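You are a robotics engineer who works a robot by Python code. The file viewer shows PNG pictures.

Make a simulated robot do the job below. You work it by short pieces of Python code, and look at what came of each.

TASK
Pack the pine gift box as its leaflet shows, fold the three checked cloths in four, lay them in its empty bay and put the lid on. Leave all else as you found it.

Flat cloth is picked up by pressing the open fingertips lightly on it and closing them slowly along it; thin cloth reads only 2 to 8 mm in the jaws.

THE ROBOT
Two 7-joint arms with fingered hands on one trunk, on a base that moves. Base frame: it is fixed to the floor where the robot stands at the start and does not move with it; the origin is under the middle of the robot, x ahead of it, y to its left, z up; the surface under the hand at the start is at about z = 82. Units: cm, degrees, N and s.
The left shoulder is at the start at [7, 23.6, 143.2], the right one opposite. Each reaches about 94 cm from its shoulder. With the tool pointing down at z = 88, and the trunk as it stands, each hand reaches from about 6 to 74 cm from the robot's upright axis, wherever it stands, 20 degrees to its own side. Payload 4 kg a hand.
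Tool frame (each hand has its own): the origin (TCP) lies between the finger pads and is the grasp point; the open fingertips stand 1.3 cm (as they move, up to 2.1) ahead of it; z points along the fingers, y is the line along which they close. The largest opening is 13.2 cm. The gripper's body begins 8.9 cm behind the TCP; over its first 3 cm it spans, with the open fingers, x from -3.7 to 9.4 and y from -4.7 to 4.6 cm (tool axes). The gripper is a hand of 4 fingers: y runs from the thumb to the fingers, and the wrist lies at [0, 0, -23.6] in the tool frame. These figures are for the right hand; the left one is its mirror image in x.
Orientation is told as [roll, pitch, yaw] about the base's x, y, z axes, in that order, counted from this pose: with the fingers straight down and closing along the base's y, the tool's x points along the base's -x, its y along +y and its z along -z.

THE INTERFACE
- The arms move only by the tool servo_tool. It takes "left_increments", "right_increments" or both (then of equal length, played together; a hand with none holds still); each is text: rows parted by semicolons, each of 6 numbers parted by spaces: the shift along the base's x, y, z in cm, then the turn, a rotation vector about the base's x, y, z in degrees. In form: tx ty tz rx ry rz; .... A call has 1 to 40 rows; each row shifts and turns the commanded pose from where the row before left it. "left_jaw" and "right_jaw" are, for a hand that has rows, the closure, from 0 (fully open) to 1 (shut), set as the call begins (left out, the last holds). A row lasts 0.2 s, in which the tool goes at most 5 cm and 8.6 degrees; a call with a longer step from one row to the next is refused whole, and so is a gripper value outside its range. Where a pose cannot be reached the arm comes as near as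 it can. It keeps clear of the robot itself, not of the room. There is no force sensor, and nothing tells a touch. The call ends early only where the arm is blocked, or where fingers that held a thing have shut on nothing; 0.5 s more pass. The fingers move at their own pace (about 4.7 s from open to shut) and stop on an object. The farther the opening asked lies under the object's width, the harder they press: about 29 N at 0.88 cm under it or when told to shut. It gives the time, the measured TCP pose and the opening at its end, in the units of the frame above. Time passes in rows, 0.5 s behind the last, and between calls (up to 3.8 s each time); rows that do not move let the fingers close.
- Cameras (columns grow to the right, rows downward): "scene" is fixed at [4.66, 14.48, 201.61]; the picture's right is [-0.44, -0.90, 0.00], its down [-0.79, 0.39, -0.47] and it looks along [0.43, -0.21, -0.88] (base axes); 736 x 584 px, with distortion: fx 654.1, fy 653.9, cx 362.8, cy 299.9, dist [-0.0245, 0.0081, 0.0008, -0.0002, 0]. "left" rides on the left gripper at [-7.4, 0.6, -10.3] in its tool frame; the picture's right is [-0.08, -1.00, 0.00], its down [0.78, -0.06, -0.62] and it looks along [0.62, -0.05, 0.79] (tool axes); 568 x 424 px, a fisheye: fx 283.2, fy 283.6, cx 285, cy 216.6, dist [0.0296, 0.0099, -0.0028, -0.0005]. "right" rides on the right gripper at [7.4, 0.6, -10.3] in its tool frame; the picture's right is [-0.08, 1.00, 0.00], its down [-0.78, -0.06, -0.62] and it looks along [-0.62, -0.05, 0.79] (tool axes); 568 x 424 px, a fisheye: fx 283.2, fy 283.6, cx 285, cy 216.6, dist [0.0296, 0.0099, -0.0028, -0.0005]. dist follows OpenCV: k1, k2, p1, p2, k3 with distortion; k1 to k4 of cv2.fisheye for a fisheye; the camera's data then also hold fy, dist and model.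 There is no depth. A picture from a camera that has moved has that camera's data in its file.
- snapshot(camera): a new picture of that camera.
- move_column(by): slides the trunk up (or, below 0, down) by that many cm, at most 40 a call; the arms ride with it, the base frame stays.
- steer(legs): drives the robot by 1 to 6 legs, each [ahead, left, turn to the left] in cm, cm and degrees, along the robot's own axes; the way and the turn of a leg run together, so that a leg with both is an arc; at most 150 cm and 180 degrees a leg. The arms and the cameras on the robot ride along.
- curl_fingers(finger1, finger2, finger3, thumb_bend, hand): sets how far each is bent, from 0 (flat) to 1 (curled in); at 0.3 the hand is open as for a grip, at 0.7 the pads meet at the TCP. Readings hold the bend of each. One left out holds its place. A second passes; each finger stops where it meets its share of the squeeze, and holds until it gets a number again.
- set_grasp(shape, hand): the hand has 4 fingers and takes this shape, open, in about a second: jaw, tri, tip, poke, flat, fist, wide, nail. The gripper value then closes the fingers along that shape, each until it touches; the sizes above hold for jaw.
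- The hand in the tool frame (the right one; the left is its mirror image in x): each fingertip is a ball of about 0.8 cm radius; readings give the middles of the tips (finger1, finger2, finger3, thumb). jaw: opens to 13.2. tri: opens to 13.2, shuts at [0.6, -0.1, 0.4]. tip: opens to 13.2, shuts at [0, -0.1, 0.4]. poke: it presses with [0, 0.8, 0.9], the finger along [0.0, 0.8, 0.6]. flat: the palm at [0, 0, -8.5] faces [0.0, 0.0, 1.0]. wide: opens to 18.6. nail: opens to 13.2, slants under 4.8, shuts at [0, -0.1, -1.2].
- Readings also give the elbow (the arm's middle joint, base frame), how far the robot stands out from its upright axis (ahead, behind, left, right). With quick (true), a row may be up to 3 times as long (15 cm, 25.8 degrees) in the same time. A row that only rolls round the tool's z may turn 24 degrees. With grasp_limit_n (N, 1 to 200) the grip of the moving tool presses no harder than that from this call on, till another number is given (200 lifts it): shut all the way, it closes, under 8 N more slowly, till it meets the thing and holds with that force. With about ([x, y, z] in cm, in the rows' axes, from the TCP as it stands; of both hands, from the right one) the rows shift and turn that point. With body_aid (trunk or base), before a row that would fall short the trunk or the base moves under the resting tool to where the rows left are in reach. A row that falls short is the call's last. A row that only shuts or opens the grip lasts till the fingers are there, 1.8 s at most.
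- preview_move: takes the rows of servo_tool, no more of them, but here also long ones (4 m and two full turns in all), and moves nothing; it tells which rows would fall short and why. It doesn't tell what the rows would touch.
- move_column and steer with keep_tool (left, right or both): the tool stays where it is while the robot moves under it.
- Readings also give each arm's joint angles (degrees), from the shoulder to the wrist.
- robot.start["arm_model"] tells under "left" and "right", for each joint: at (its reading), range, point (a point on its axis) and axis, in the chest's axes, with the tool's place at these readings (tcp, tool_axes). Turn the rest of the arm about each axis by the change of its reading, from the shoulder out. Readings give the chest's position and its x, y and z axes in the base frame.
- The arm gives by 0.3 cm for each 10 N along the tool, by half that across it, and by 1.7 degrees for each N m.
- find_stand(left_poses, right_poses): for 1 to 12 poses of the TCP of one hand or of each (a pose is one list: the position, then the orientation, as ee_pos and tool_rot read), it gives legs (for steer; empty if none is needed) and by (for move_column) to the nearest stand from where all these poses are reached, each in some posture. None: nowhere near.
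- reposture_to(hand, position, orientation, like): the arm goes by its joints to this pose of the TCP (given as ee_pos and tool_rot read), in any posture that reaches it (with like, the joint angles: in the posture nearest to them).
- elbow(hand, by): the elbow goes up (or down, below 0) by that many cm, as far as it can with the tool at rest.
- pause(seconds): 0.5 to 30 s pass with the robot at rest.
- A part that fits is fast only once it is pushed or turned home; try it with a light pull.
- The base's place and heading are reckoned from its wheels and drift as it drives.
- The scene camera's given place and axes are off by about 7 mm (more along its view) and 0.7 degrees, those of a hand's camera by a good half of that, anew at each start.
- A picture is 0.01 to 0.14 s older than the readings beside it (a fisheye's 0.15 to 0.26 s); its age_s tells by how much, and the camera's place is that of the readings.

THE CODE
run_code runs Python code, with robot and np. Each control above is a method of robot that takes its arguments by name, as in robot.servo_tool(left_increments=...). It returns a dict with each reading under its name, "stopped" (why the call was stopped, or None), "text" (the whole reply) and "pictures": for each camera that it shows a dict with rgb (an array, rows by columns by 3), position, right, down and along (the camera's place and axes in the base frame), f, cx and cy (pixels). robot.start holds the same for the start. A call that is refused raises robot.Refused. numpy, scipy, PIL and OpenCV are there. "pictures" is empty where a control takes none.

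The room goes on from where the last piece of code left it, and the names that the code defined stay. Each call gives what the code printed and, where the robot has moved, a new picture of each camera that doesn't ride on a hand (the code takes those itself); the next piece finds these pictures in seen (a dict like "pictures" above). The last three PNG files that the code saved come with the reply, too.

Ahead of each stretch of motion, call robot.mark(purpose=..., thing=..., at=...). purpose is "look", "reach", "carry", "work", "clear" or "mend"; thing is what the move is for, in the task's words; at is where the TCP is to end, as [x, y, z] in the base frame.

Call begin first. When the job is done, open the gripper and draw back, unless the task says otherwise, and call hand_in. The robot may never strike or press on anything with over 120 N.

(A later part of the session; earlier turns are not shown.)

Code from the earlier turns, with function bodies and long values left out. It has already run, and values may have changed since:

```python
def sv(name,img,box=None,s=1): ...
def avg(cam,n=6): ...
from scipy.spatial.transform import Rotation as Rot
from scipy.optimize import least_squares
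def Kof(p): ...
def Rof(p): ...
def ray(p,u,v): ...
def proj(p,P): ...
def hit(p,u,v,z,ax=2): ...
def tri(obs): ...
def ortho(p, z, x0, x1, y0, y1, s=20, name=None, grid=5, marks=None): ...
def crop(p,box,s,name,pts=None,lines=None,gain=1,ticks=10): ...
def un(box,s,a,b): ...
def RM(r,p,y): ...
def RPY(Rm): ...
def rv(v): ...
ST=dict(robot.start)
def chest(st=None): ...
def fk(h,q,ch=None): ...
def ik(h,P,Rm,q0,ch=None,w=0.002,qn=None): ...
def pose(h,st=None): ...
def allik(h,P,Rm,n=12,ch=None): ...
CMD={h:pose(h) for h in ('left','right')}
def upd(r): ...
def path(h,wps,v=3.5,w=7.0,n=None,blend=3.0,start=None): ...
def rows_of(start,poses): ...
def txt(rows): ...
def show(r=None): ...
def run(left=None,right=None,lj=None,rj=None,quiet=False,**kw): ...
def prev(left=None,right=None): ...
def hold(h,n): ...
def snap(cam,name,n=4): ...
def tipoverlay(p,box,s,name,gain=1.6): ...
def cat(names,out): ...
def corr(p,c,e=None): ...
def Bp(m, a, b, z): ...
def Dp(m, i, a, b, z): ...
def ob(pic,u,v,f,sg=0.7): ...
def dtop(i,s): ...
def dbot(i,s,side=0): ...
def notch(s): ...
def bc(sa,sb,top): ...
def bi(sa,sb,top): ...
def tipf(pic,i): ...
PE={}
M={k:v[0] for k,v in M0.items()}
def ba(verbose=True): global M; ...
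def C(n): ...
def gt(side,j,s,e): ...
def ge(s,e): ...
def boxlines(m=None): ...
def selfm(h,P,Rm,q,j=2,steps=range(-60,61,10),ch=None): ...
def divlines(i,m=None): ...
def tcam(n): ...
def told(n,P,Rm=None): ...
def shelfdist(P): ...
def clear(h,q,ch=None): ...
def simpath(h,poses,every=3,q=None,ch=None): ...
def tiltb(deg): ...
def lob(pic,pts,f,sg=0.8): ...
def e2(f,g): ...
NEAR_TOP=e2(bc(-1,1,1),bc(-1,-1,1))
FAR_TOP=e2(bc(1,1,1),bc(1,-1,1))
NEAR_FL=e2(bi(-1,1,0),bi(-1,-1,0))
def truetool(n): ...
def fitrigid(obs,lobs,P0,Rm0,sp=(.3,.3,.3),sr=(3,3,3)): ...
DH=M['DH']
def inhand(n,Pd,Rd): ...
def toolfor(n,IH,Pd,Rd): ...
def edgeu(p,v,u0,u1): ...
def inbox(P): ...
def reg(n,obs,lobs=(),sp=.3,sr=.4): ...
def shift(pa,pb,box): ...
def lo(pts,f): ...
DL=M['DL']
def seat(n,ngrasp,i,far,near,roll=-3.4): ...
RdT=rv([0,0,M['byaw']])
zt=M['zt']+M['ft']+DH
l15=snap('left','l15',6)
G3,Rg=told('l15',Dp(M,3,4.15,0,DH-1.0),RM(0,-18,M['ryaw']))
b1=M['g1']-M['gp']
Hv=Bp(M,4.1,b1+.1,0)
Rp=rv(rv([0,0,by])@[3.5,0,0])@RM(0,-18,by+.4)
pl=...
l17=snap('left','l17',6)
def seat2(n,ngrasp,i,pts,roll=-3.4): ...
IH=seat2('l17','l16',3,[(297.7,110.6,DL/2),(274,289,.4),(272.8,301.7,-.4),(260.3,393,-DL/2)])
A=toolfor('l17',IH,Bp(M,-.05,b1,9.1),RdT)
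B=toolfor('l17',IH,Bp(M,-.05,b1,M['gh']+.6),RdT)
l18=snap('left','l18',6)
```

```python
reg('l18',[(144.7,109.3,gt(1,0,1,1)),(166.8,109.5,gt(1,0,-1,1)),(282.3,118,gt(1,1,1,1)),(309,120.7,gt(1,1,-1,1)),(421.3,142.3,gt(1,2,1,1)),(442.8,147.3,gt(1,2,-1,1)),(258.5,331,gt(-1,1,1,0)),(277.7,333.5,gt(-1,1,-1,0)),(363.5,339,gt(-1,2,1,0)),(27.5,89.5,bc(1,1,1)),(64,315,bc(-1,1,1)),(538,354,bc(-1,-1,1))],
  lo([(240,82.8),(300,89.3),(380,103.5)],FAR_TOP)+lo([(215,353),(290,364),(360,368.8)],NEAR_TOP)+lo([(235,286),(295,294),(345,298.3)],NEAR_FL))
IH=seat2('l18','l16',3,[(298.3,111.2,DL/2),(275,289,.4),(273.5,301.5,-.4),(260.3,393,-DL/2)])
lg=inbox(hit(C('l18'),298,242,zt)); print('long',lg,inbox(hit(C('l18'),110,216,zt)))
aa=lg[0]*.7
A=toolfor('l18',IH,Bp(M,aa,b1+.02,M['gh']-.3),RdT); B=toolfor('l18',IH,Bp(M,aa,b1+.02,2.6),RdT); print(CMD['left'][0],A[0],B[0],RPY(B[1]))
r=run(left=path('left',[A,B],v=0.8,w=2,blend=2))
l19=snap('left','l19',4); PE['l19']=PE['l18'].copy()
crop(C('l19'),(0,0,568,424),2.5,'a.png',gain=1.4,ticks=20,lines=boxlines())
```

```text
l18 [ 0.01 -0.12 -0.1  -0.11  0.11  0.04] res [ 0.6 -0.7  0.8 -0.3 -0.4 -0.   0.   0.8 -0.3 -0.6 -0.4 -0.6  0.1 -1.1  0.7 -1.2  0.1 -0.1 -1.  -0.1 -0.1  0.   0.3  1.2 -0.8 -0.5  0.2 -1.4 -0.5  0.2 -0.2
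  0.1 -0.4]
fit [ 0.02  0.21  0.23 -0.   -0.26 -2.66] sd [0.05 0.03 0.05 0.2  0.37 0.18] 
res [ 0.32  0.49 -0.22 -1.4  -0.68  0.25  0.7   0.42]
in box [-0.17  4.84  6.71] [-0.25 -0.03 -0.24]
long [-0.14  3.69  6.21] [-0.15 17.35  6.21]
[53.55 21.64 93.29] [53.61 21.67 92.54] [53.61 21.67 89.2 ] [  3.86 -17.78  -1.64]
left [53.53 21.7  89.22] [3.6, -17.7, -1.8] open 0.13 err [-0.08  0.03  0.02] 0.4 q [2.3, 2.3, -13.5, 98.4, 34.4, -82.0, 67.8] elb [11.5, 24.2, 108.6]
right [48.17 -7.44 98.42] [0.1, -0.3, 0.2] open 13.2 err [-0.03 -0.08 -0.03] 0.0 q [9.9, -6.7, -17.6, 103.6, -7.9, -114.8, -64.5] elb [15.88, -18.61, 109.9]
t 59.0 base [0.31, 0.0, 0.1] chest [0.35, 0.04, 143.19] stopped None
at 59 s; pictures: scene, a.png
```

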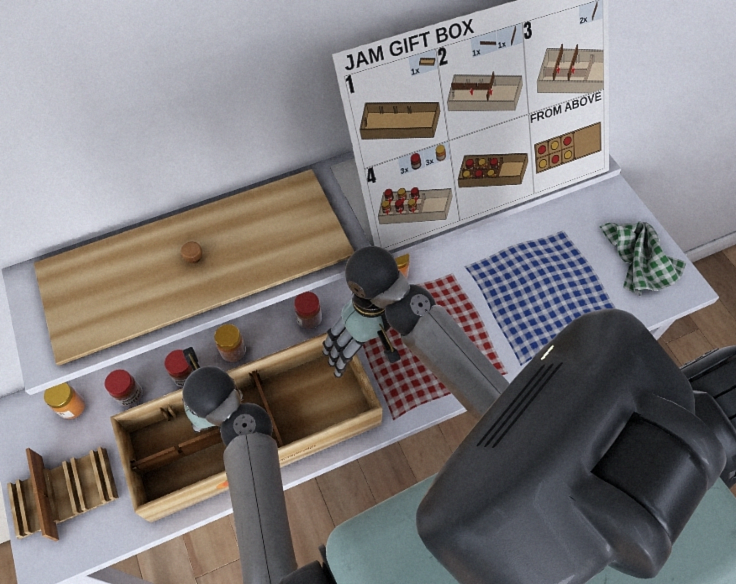

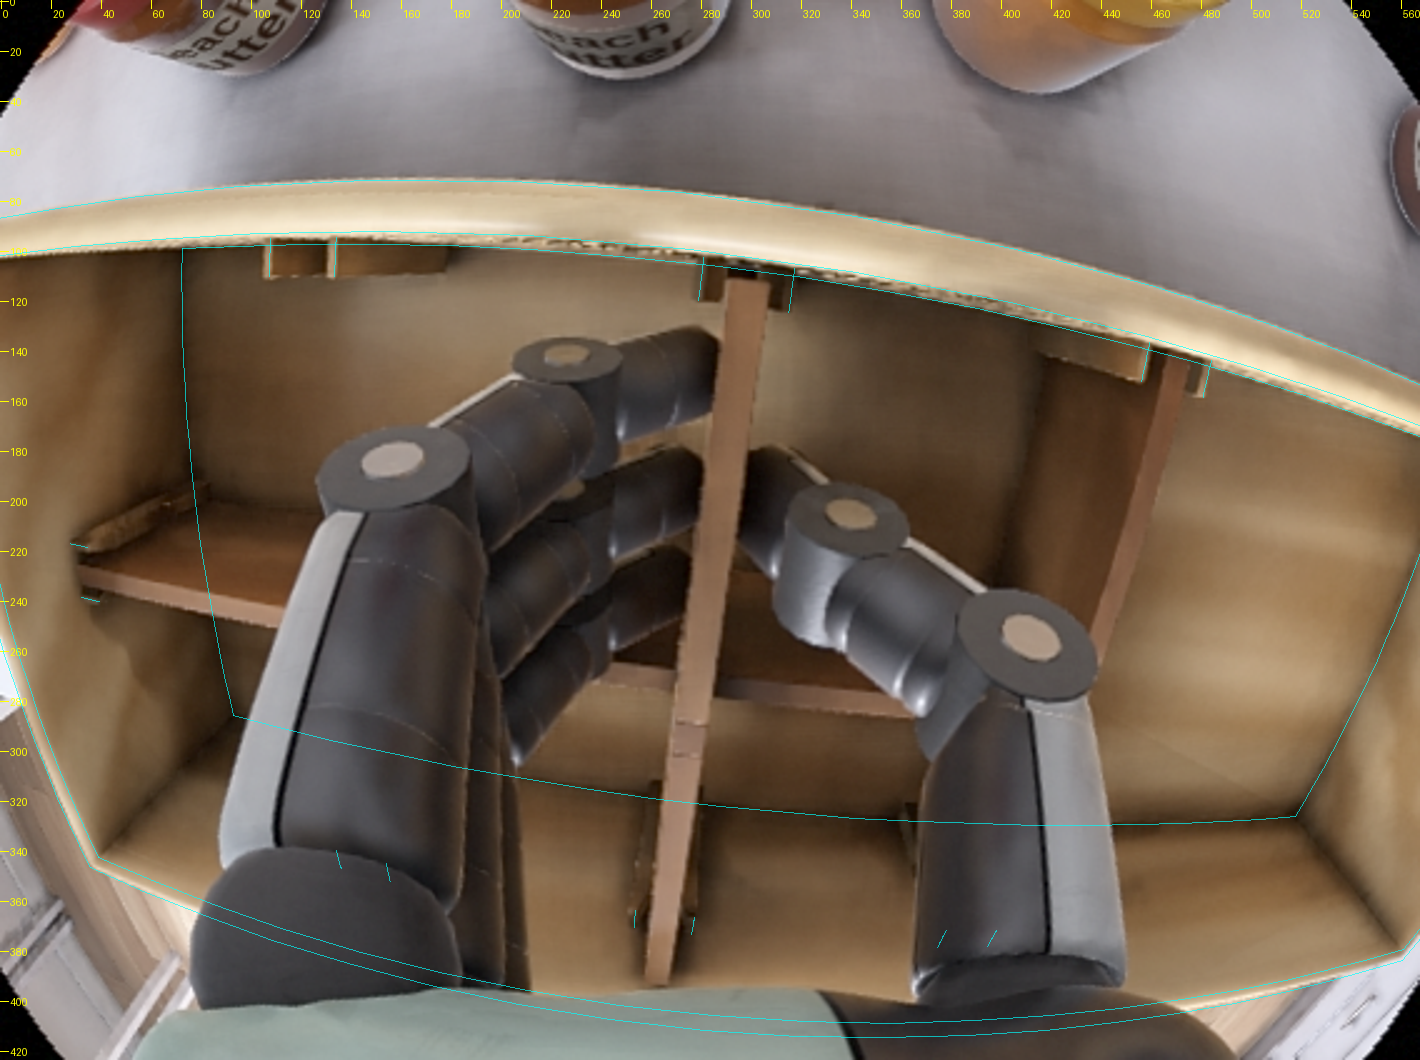

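```python
B=toolfor('l18',IH,Bp(M,aa,b1+.02,M['ft']-.15),RdT)
r=run(left=path('left',[B],v=0.8,blend=1.5))
if abs(ST['left_ee_pos'][2]-B[0][2])<0.45:
    robot.mark(purpose='clear',thing='first notched cross divider',at=list(B[0]+[0,0,6]))
    r=run(left=hold('left',3),lj=0.865,quiet=True)
l20=snap('left','l20',4); PE['l20']=PE['l18'].copy()
crop(C('l20'),(0,0,568,424),2.5,'a.png',gain=1.4,ticks=20,lines=boxlines())
```

```text
left [53.53 21.67 87.42] [3.7, -17.8, -1.8] open 0.13 err [-0.08  0.    0.2 ] 0.3 q [1.8, 0.0, -11.2, 95.7, 32.7, -78.5, 66.8] elb [11.09, 22.91, 108.6]
right [48.12 -7.45 98.44] [0.1, -0.3, 0.2] open 13.2 err [-0.08 -0.09 -0.01] 0.0 q [9.9, -6.7, -17.6, 103.6, -7.9, -114.8, -64.5] elb [15.88, -18.61, 109.9]
t 60.1 base [0.31, 0.0, 0.1] chest [0.29, 0.03, 143.2] stopped None
at 62 s; pictures: scene, a.png
```

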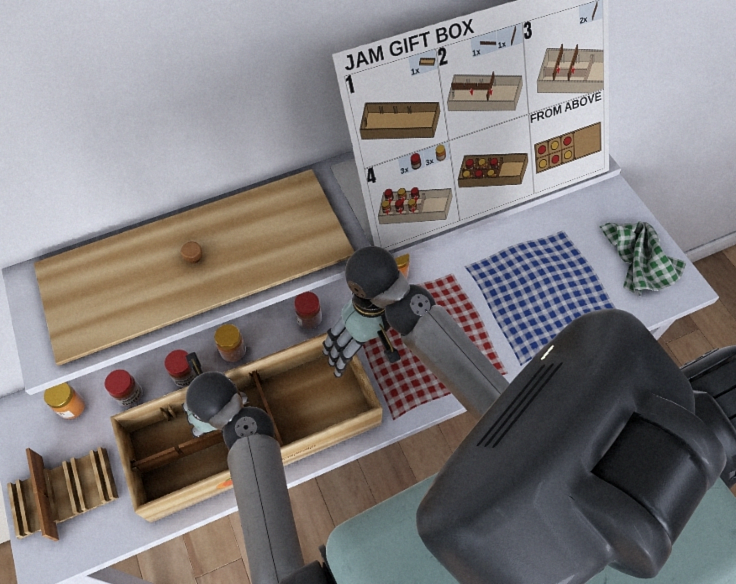

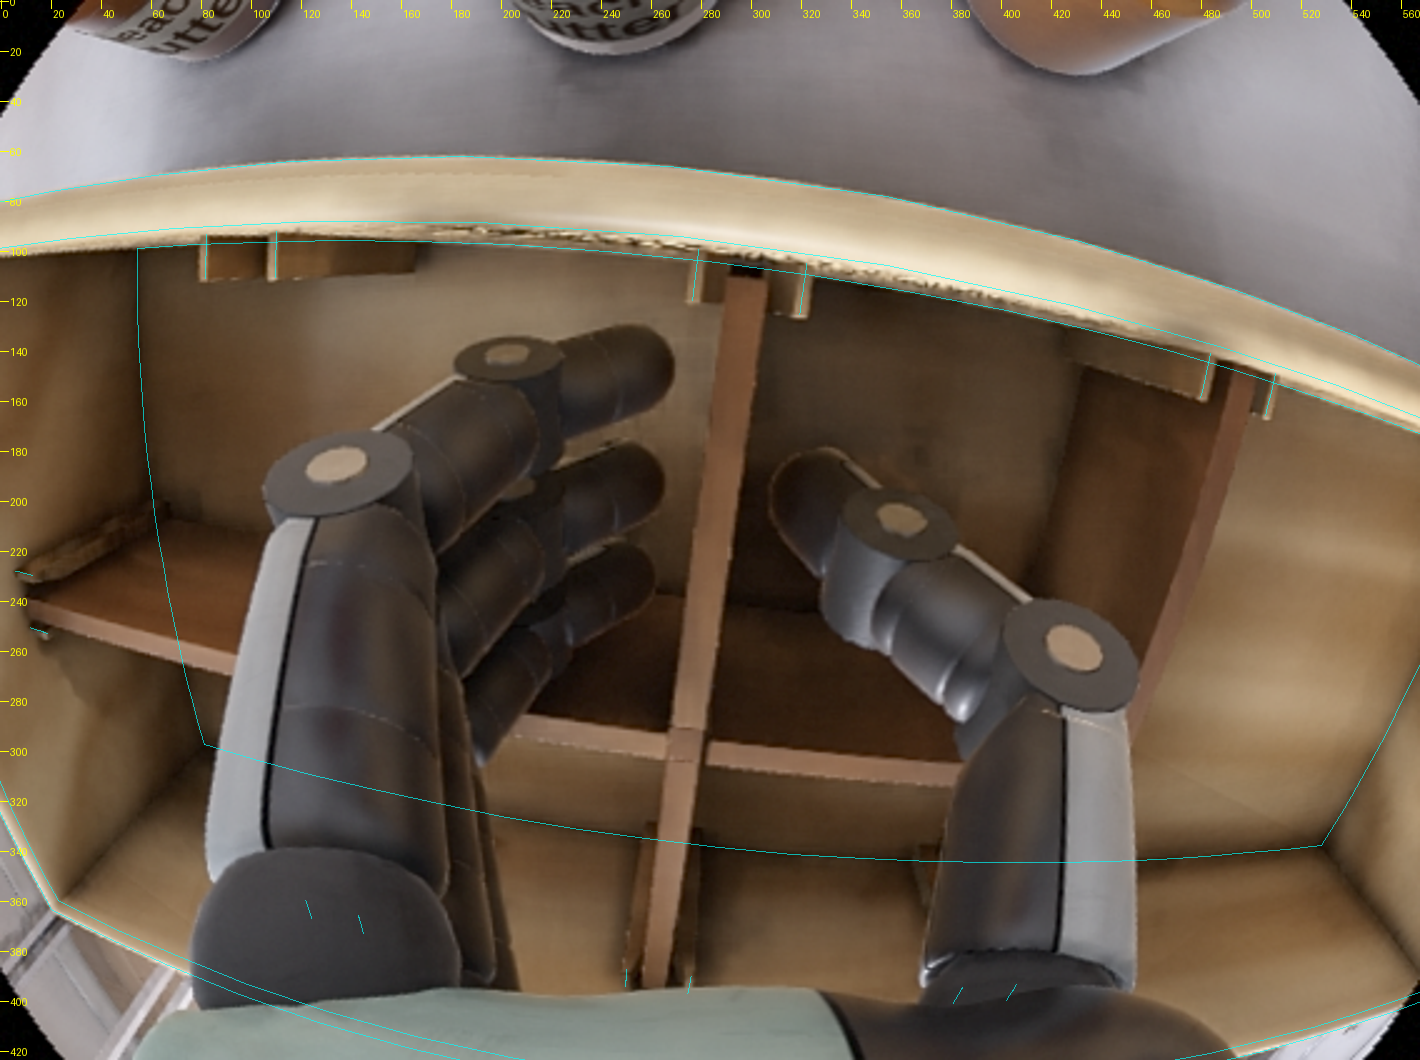

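```python
P,Rm=CMD['left']
G2,Rg=told('l15',Dp(M,2,4.15,0,DH-1.0),RM(0,-18,M['ryaw'])); print(G2)
pl=path('left',[(P+[0,0,3,],None,2),(P+[-.5,1,7.8],None),([53.5,42,95.3],Rg),(G2+[0,0,6],Rg),(G2+[0,0,2.5],Rg,2),(G2,Rg,1.2)],v=4,w=7.5); simpath('left',pl,every=0)
robot.mark(purpose='reach',thing='second notched cross divider',at=list(G2))
r=run(left=pl)
l21=snap('left','l21',4); PE['l21']=PE['l15'].copy()
crop(C('l21'),(0,0,568,424),2.5,'a.png',gain=1.2,ticks=20,lines=divlines(2)+boxlines())
```

```text
[57.88 54.69 87.29]
worst (np.float64(4.0), 'j6', 3)
left [57.76 54.68 87.3 ] [0.4, -17.8, -3.2] open 1.78 err [-0.12 -0.01  0.01] 0.3 q [28.8, 5.7, 46.5, 64.8, 15.2, -76.2, 25.5] elb [25.4, 29.3, 114.19]
right [48.2  -7.38 98.44] [0.0, -0.3, 0.2] open 13.2 err [ 0.   -0.02 -0.01] 0.1 q [9.8, -6.6, -17.6, 103.7, -7.9, -114.9, -64.5] elb [15.8, -18.61, 109.79]
t 66.5 base [0.31, 0.0, 0.1] chest [0.44, 0.16, 143.18] stopped None
at 67 s; pictures: scene, a.png
```

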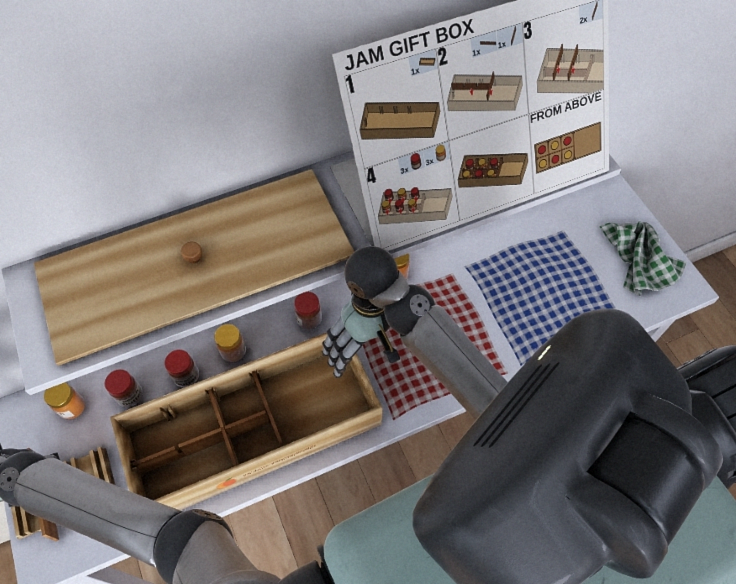

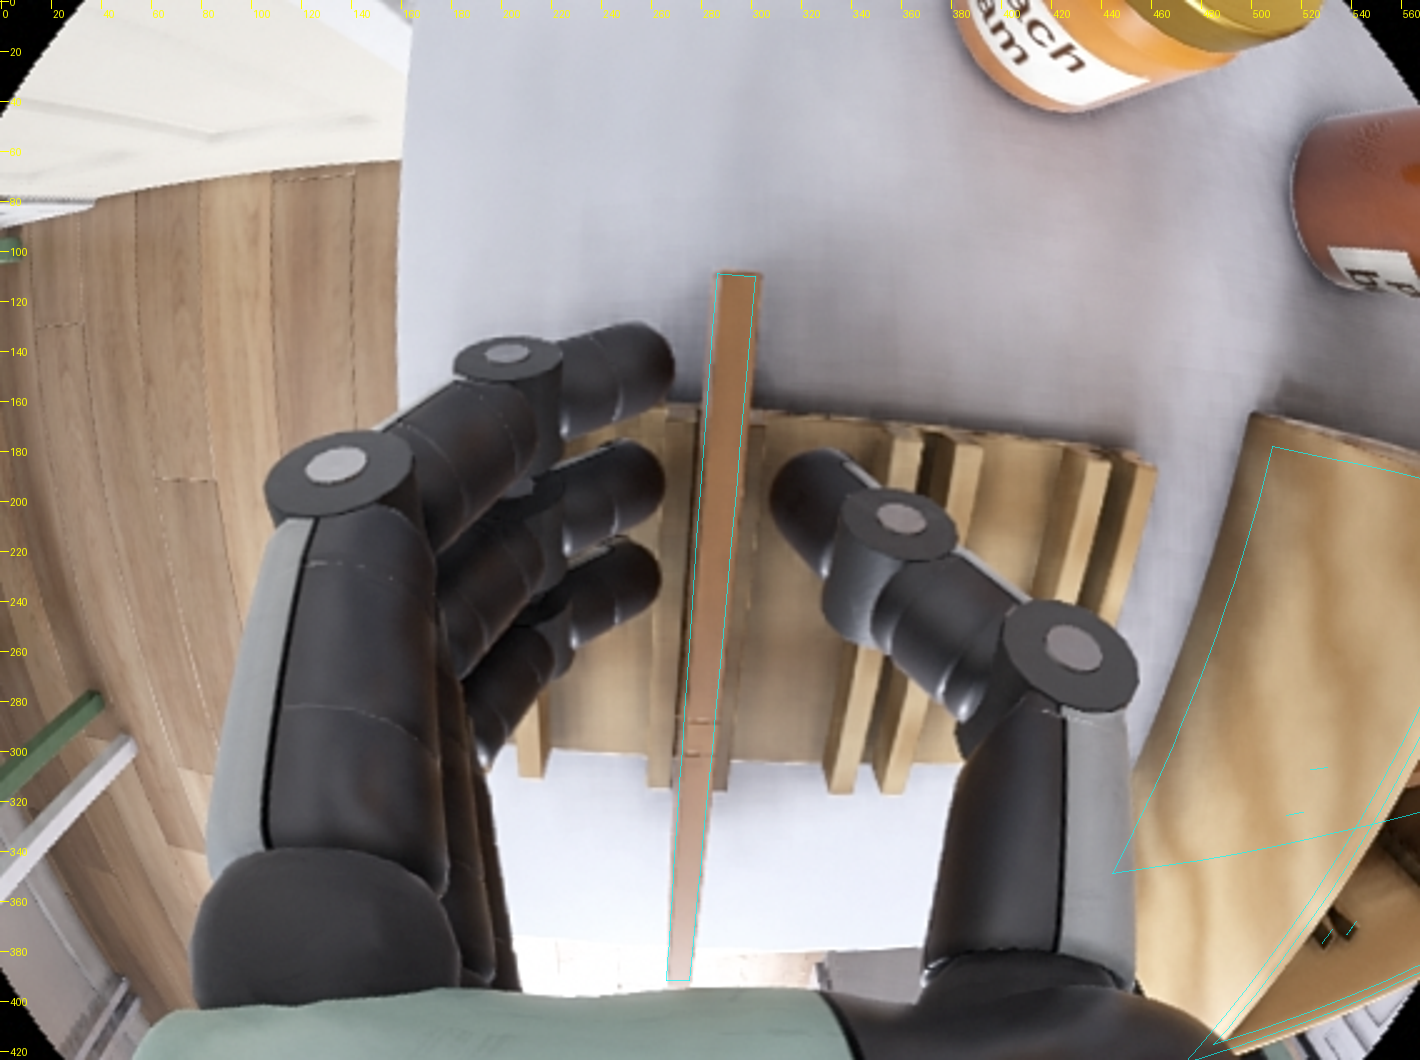

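```python
r=run(left=hold('left',3),lj=1.0,grasp_limit_n=25,quiet=True); print(ST['left_opening'])
b0=M['g1']; Hv,Rp=toolfor('l18',IH,Bp(M,-.05,b0,9.6),RdT)
pl=path('left',[(G2+[0,0,2.8],None,1.5),(G2+[-3,-.5,9.3],None),([53.3,42,97.0],None),(Hv+[-.3,3,.8],Rp),(Hv,Rp,1.5)],v=3.5,w=7); simpath('left',pl,every=0)
robot.mark(purpose='carry',thing='second notched cross divider',at=[54.1,30.2,87.3])
r=run(left=pl)
l22=snap('left','l22',6); PE['l22']=PE['l18'].copy()
crop(C('l22'),(0,0,568,424),2.5,'a.png',gain=1.3,ticks=20,lines=boxlines())
crop(l22,(140,80,540,180),3.6,'b.png',gain=1.3)
crop(l22,(190,200,400,400),6,'c.png',gain=1.4)
```

```text
0.2
worst (np.float64(2.8), 'fl', 14)
left [54.1  30.17 96.22] [3.7, -17.7, -1.5] open 0.2 err [-0.05 -0.02  0.02] 0.2 q [4.8, 6.2, -3.2, 106.4, 32.8, -93.8, 60.3] elb [13.0, 27.1, 108.99]
right [48.2  -7.42 98.44] [0.0, -0.3, 0.2] open 13.2 err [ 0.   -0.06 -0.01] 0.1 q [9.9, -6.7, -17.6, 103.6, -7.9, -114.9, -64.5] elb [15.91, -18.6, 109.91]
t 71.6 base [0.31, 0.0, 0.1] chest [0.36, 0.1, 143.19] stopped None
at 72 s; pictures: scene, a.png, b.png, c.png
```

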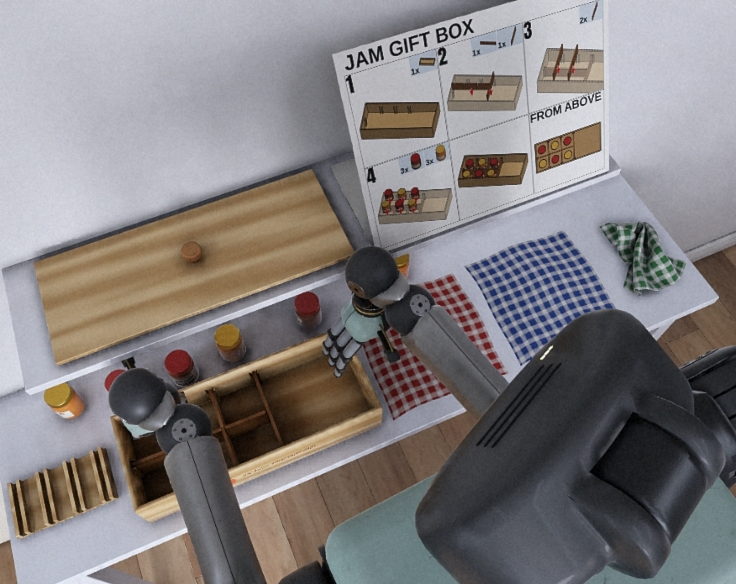

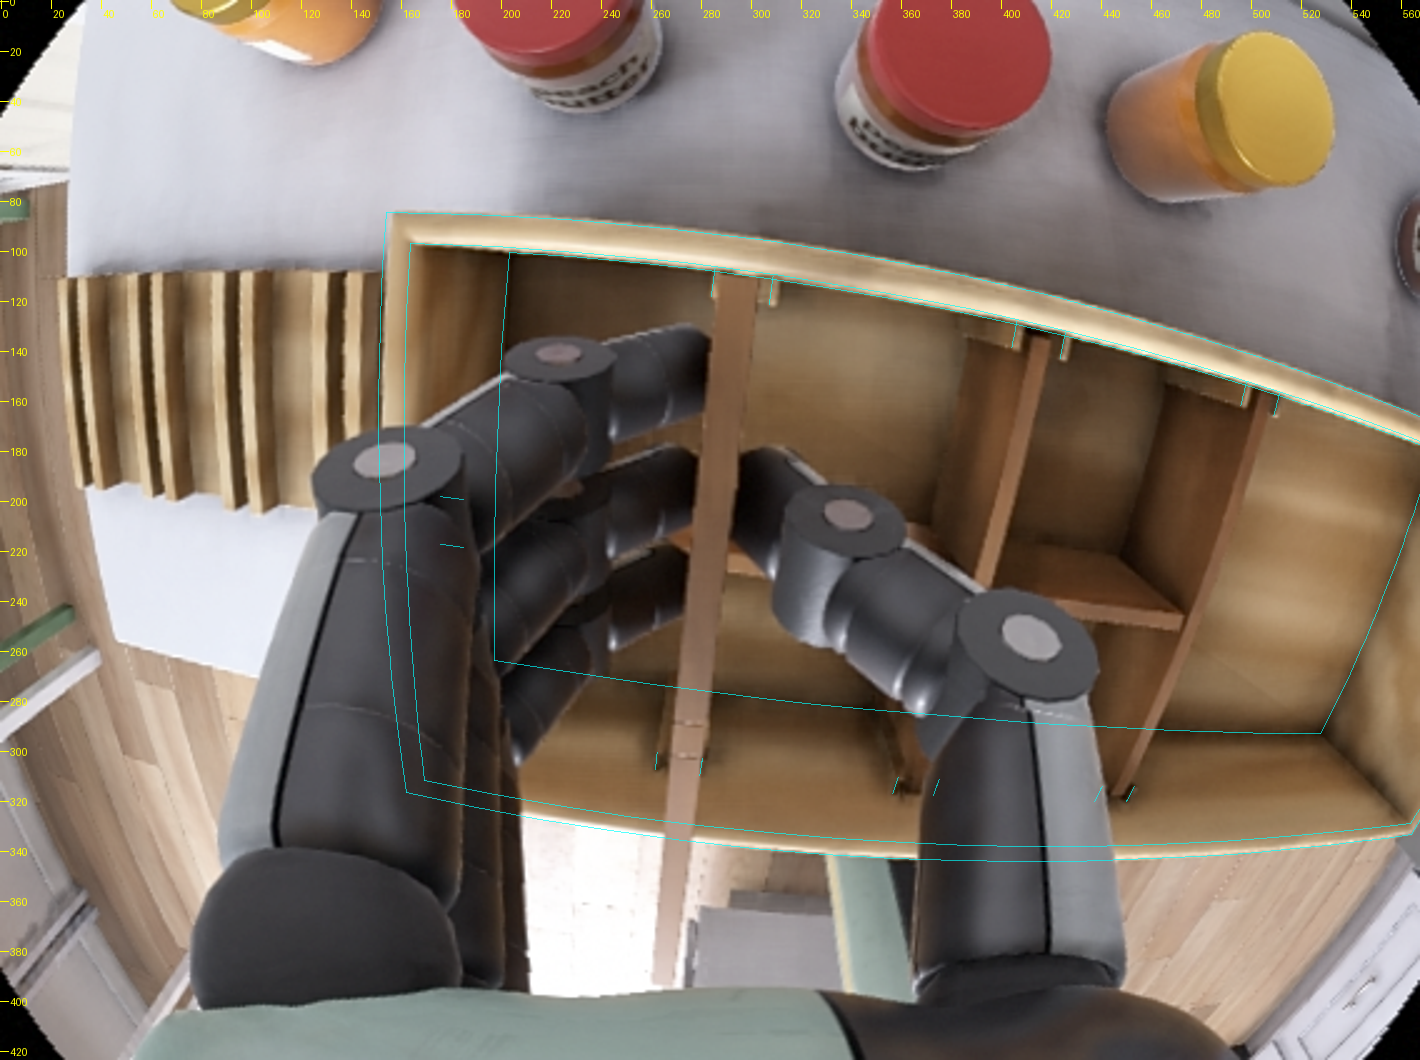

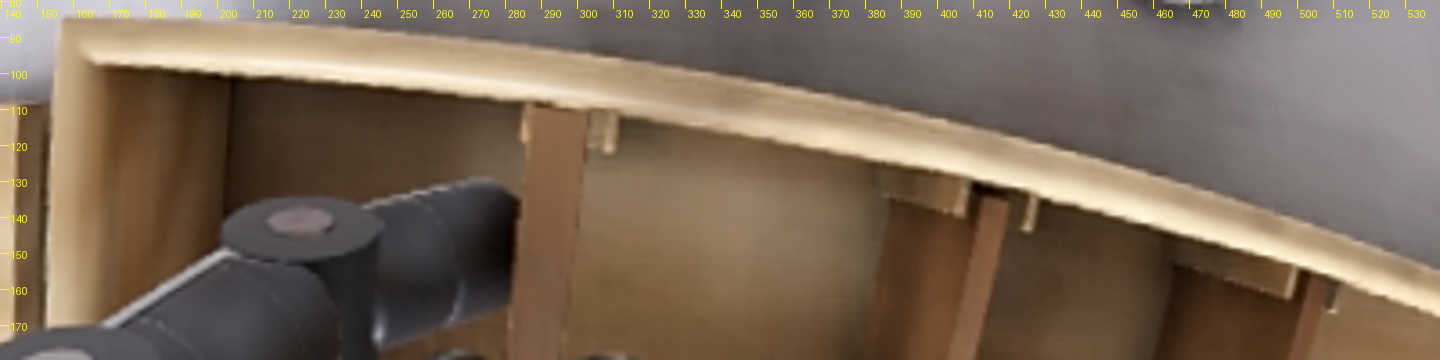

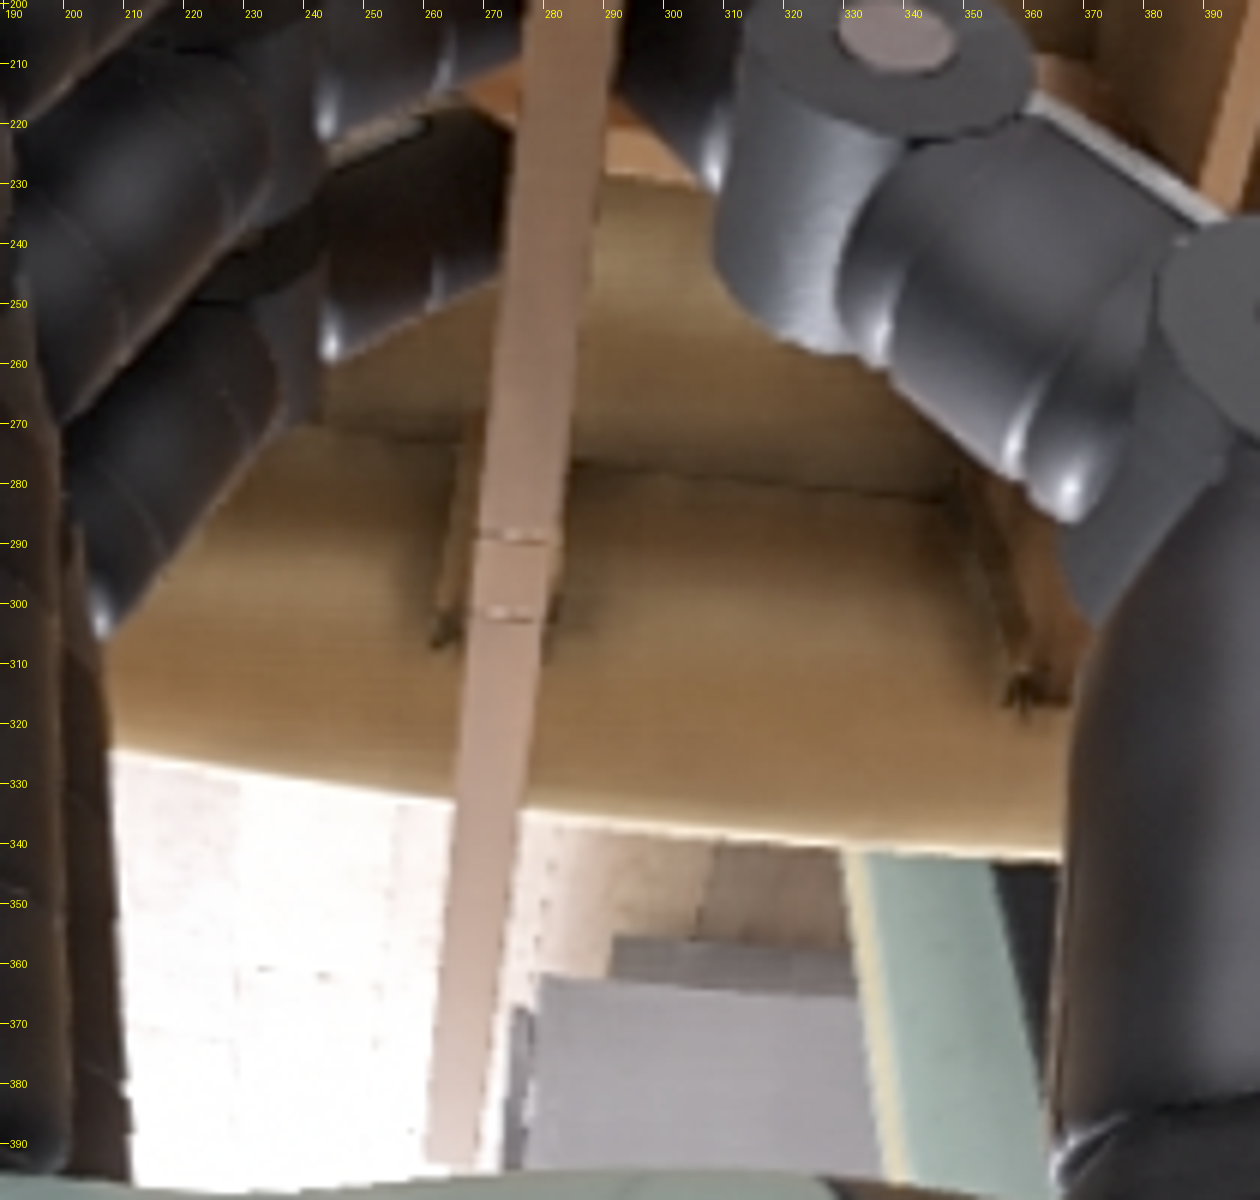

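```python
reg('l22',[(284.5,119,gt(1,0,1,1)),(308.5,122,gt(1,0,-1,1)),(406.5,139.5,gt(1,1,1,1)),(425,143.5,gt(1,1,-1,1)),(497.3,162.3,gt(1,2,1,1)),(509.5,166,gt(1,2,-1,1)),(262.5,307.3,gt(-1,0,1,0)),(280,310,gt(-1,0,-1,0)),(357.5,317,gt(-1,1,1,0)),(155.3,84.3,bc(1,1,1))],
  lo([(240,87),(320,97.3),(420,117.7),(500,143.5)],FAR_TOP)+lo([(215,325.5),(290,336.3),(360,342.7)],NEAR_TOP)+lo([(250,272),(295,277.5),(345,283)],NEAR_FL))
IH=seat2('l22','l21',2,[(294.7,109.7,DL/2),(274.8,288.8,.4),(273.7,301.7,-.4),(264.7,393.3,-DL/2)])
lg=inbox(hit(C('l22'),298,225.3,zt)); print('long',lg)
aa=np.clip(lg[0]*.8,-.12,.12)
wp=[toolfor('l22',IH,Bp(M,aa,b0+.04,z),RdT) for z in (9.0,6.5,2.8)]; print(CMD['left'][0],[w[0] for w in wp],RPY(wp[0][1]))
r=run(left=path('left',wp,v=0.9,w=2,blend=2))
l23=snap('left','l23',4); PE['l23']=PE['l22'].copy()
crop(C('l23'),(0,0,568,424),2.5,'a.png',gain=1.4,ticks=20,lines=boxlines())
```

```text
l22 [ 0.02 -0.04 -0.08  0.02  0.16  0.19] res [ 1.1 -0.9  0.2 -0.7 -1.  -0.5 -0.2 -0.1 -0.5  0.1  0.5  0.4 -0.1 -0.2  0.2 -0.6 -0.3 -0.1  0.4 -0.  -1.2 -0.5 -0.4  1.6 -1.1 -1.1 -0.3  0.5  0.  -0.1]
fit [-0.01  0.12  0.27 -0.   -0.32 -1.48] sd [0.05 0.03 0.05 0.2  0.36 0.18] 
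res [-0.41  0.43  0.75 -1.04  0.25  0.13 -0.63  0.35]
in box [-0.05 13.45  9.7 ] [ 0.07 -0.13  1.54]
long [-0.12 12.29  6.21]
[54.15 30.19 96.2 ] [array([54.06, 30.08, 95.51]), array([54.06, 30.08, 93.01]), array([54.06, 30.08, 89.31])] [  3.63 -17.57  -3.02]
left [54.01 30.11 89.34] [3.7, -17.6, -2.9] open 0.2 err [-0.05  0.03  0.03] 0.2 q [3.2, -2.4, 4.4, 97.7, 29.1, -81.7, 53.6] elb [12.12, 22.3, 108.69]
right [48.2  -7.4  98.43] [0.0, -0.3, 0.2] open 13.2 err [ 0.   -0.04 -0.02] 0.1 q [9.9, -6.7, -17.6, 103.6, -7.9, -114.8, -64.5] elb [15.91, -18.6, 109.91]
t 74.0 base [0.31, 0.0, 0.1] chest [0.35, 0.12, 143.19] stopped None
at 74 s; pictures: scene, a.png
```

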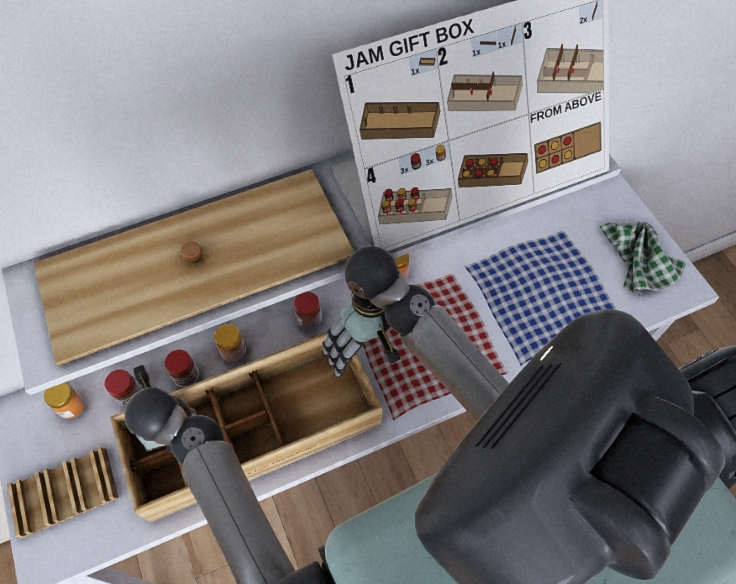

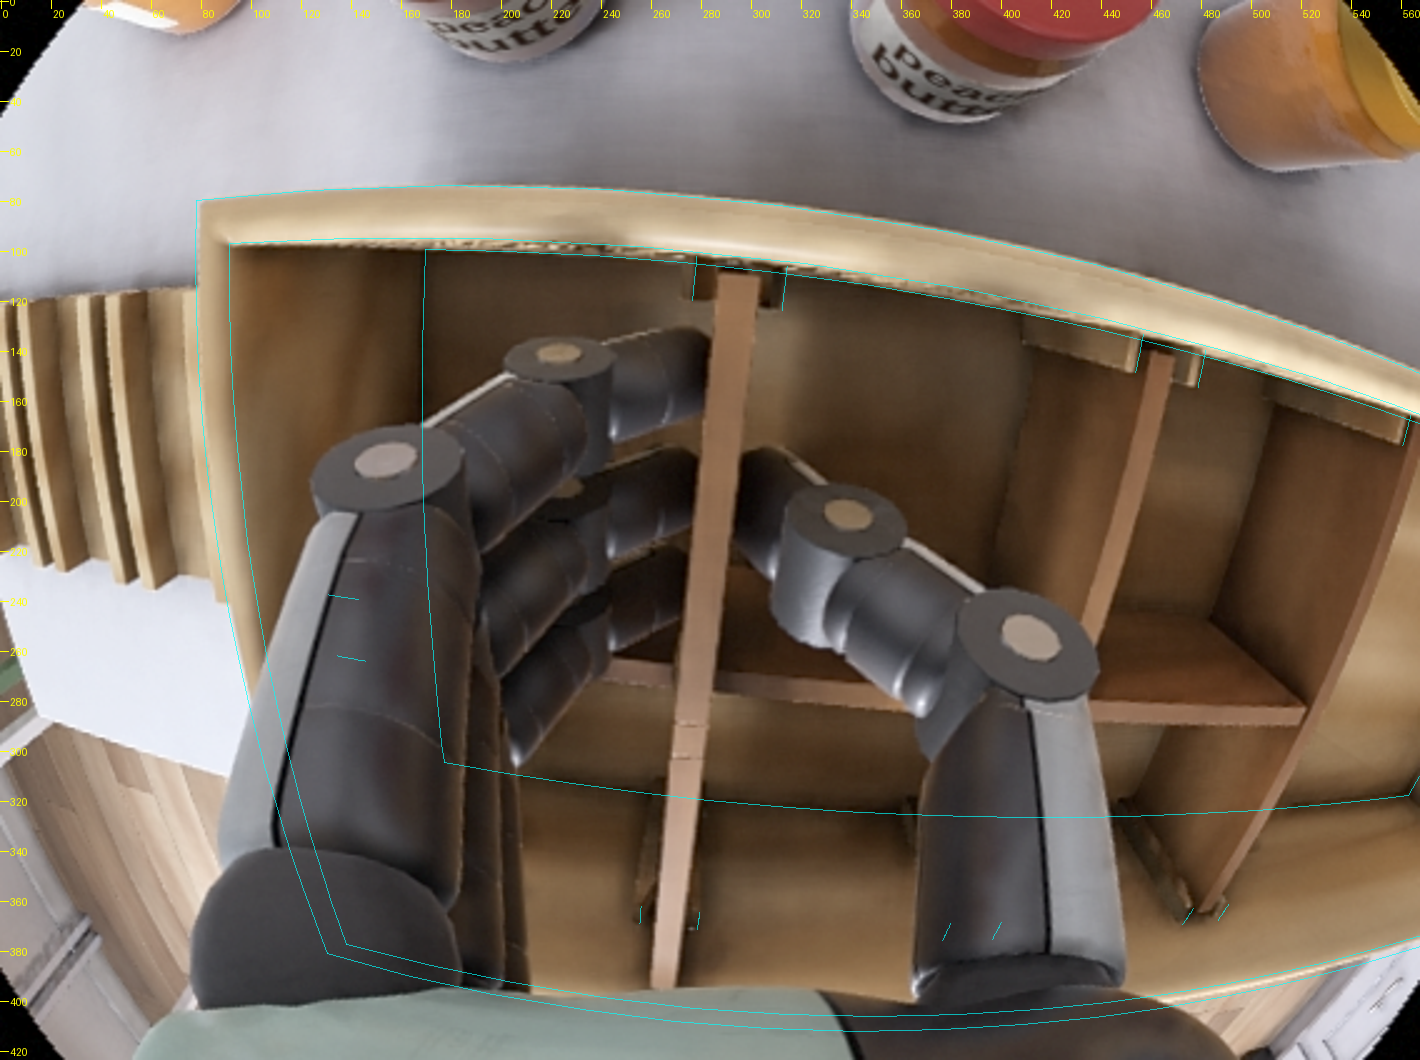

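```python
B=toolfor('l22',IH,Bp(M,aa,b0+.04,M['ft']-.15),RdT)
r=run(left=path('left',[B],v=0.8,blend=1.5))
if abs(ST['left_ee_pos'][2]-B[0][2])<0.45:
    robot.mark(purpose='clear',thing='second notched cross divider',at=list(B[0]+[0,0,6]))
    r=run(left=hold('left',3),lj=0.865,quiet=True)
l24=snap('left','l24',4); PE['l24']=PE['l22'].copy()
crop(C('l24'),(0,0,568,424),2,'a.png',gain=1.4,ticks=20)
crop(l22,(320,0,550,95),6,'b.png',gain=1.1)
crop(l15,(280,0,560,115),5,'c.png',gain=1.1)
```

```text
left [54.03 30.1  87.31] [3.6, -17.7, -2.8] open 0.2 err [-0.03  0.02  0.18] 0.2 q [2.9, -3.9, 6.7, 95.0, 24.1, -78.2, 56.1] elb [11.79, 21.6, 108.7]
right [48.17 -7.4  98.44] [0.0, -0.3, 0.2] open 13.2 err [-0.03 -0.04 -0.01] 0.1 q [9.9, -6.7, -17.6, 103.6, -7.9, -114.8, -64.5] elb [15.91, -18.6, 109.91]
t 75.4 base [0.31, 0.0, 0.1] chest [0.31, 0.13, 143.2] stopped None
at 78 s; pictures: scene, a.png, b.png, c.png
```

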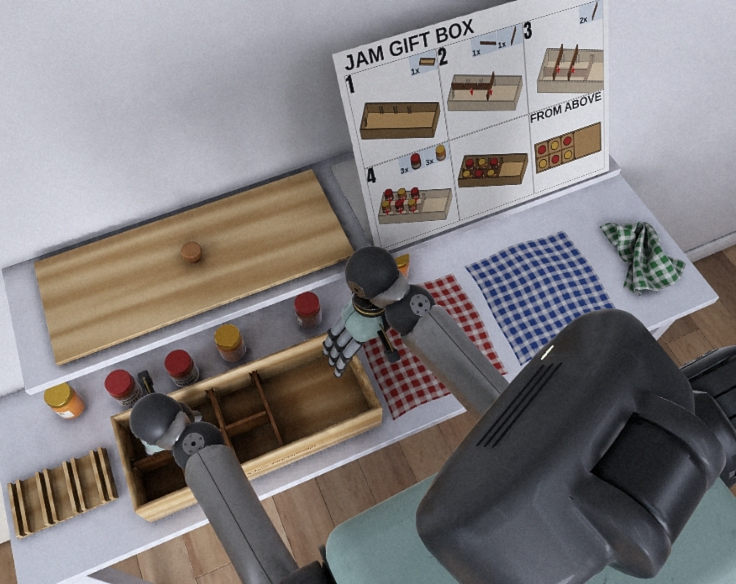

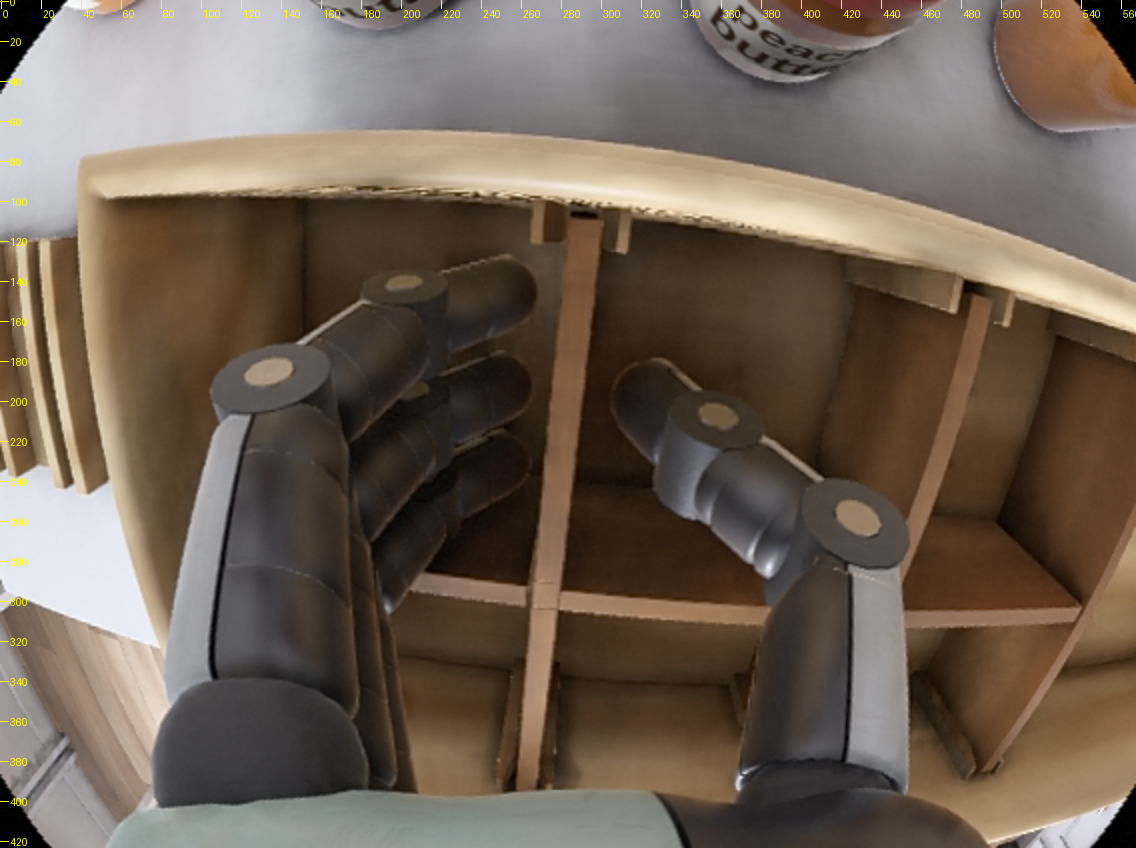

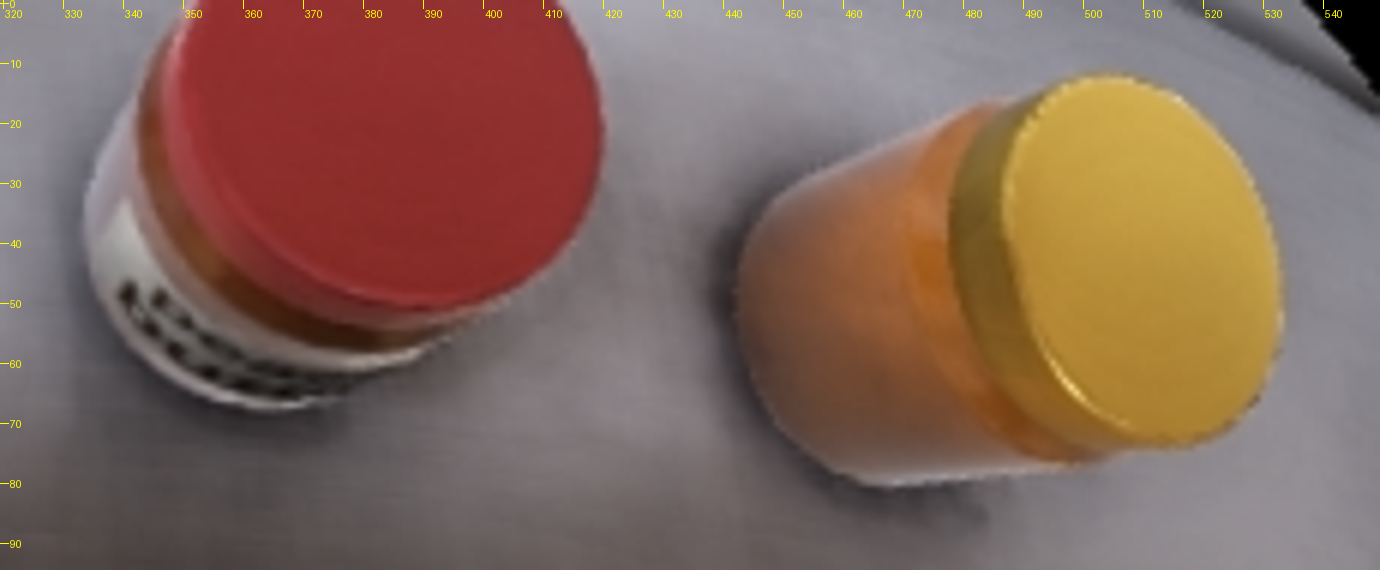

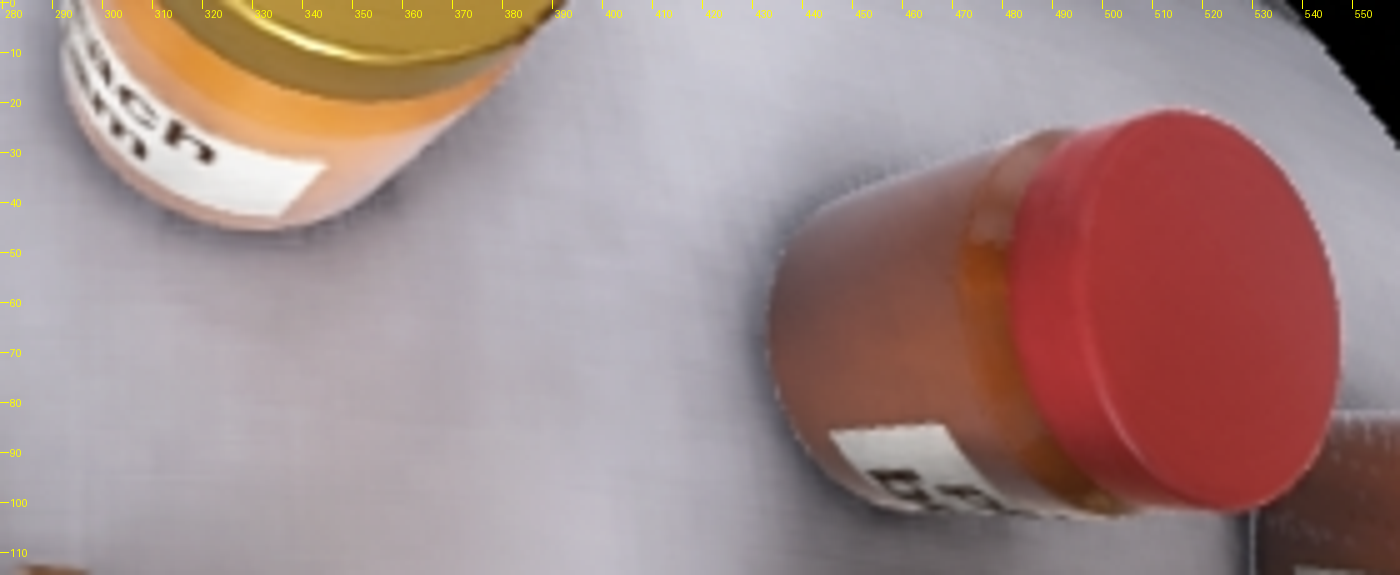

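```python
JO={1:[('l15','b',[(292,12),(298,32),(315,44),(332,45.5),(349,40)]),('l15','t',[(328,0),(345,10),(362,12.5),(380,8)]),('l1','t',[(429.3,17),(424,29),(408,35),(393,28),(385,12)]),('l1','b',[(362,30),(368,45),(382,51.3)])],
    2:[('l15','t',[(515,21),(502,27),(495.5,45),(498,77),(509,96),(524,101.5),(540,92),(547.5,67),(543,43),(530,26)]),('l15','b',[(433.3,66),(437,49),(438,87),(450,99)]),('l15','c',[(482,60),(486,82),(495,95)]),('s1','m',[(117.5,381.5)])],
    3:[('l22','t',[(420,20),(412,0),(412,41),(400,49),(387,50.5),(370,44),(356,30),(350,12)]),('l22','b',[(333.5,37),(339,54),(351,65),(364,67.5)]),('s1','m',[(177,361.3)])],
    4:[('l22','t',[(504,12),(490,20),(486.5,33),(490,52),(499,66),(514,73.5),(526,69),(533,52),(529,31),(518,16.5)]),('l22','b',[(442.3,48),(445,36),(448,66),(460,78)]),('l22','c',[(477.5,37),(482,56),(490,67)]),('s1','m',[(226.7,335.3)])],
    5:[('r0','t',[(340,292),(322,285),(319.5,276),(330,266),(346,262.5),(360,270),(357,285)]),('s1','m',[(306.3,302.3)]),('l17','b',[(503.5,62),(507,46),(510,79)])]}
red={2,3,5}
def jres(x):
    o=[]
    for j,ls in JO.items():
        cxy=x[8+2*(j-1):10+2*(j-1)]; H,rc,rb,hc=x[0:4] if j in red else x[4:8]
        for n,kind,pts in ls:
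            c=C(n)
            for u,v in pts:
                z,rr={'t':(H,rc),'m':(H,0),'b':(0.2,rb),'c':(H-hc,rc)}[kind]; d=hit(c,u,v,M['zt']+z)[:2]-cxy
                o+=list(d/.15) if kind=='m' else [(np.linalg.norm(d)-rr)/.08]
    return np.array(o)
s=least_squares(jres,np.r_[7,2.4,2.5,1.2,7,2.4,2.5,1.2,68,46,66,35.7,65,24.5,66,14.5,65.3,-2.3],loss='soft_l1'); print(s.x[:8],np.abs(s.fun).max()); JP={j+1:s.x[8+2*j:10+2*j] for j in range(5)}; print(JP)
crop(C('r0'),(130,225,230,315),9,'a.png',gain=1.2)
print('J6',hit(C('r0'),180,240.5,M['zt']+.2),hit(C('r0'),176,302,M['zt']+7))
```

```text
[7.12 2.45 2.55 1.25 7.13 2.41 2.53 1.21] 3.4014932750949134
{1: array([69.2 , 46.62]), 2: array([66.43, 35.8 ]), 3: array([65.27, 24.65]), 4: array([66.11, 14.38]), 5: array([65.61, -2.35])}
J6 [ 64.8  -22.75  82.46] [ 69.46 -23.14  89.26]
at 78 s; pictures: a.png
```

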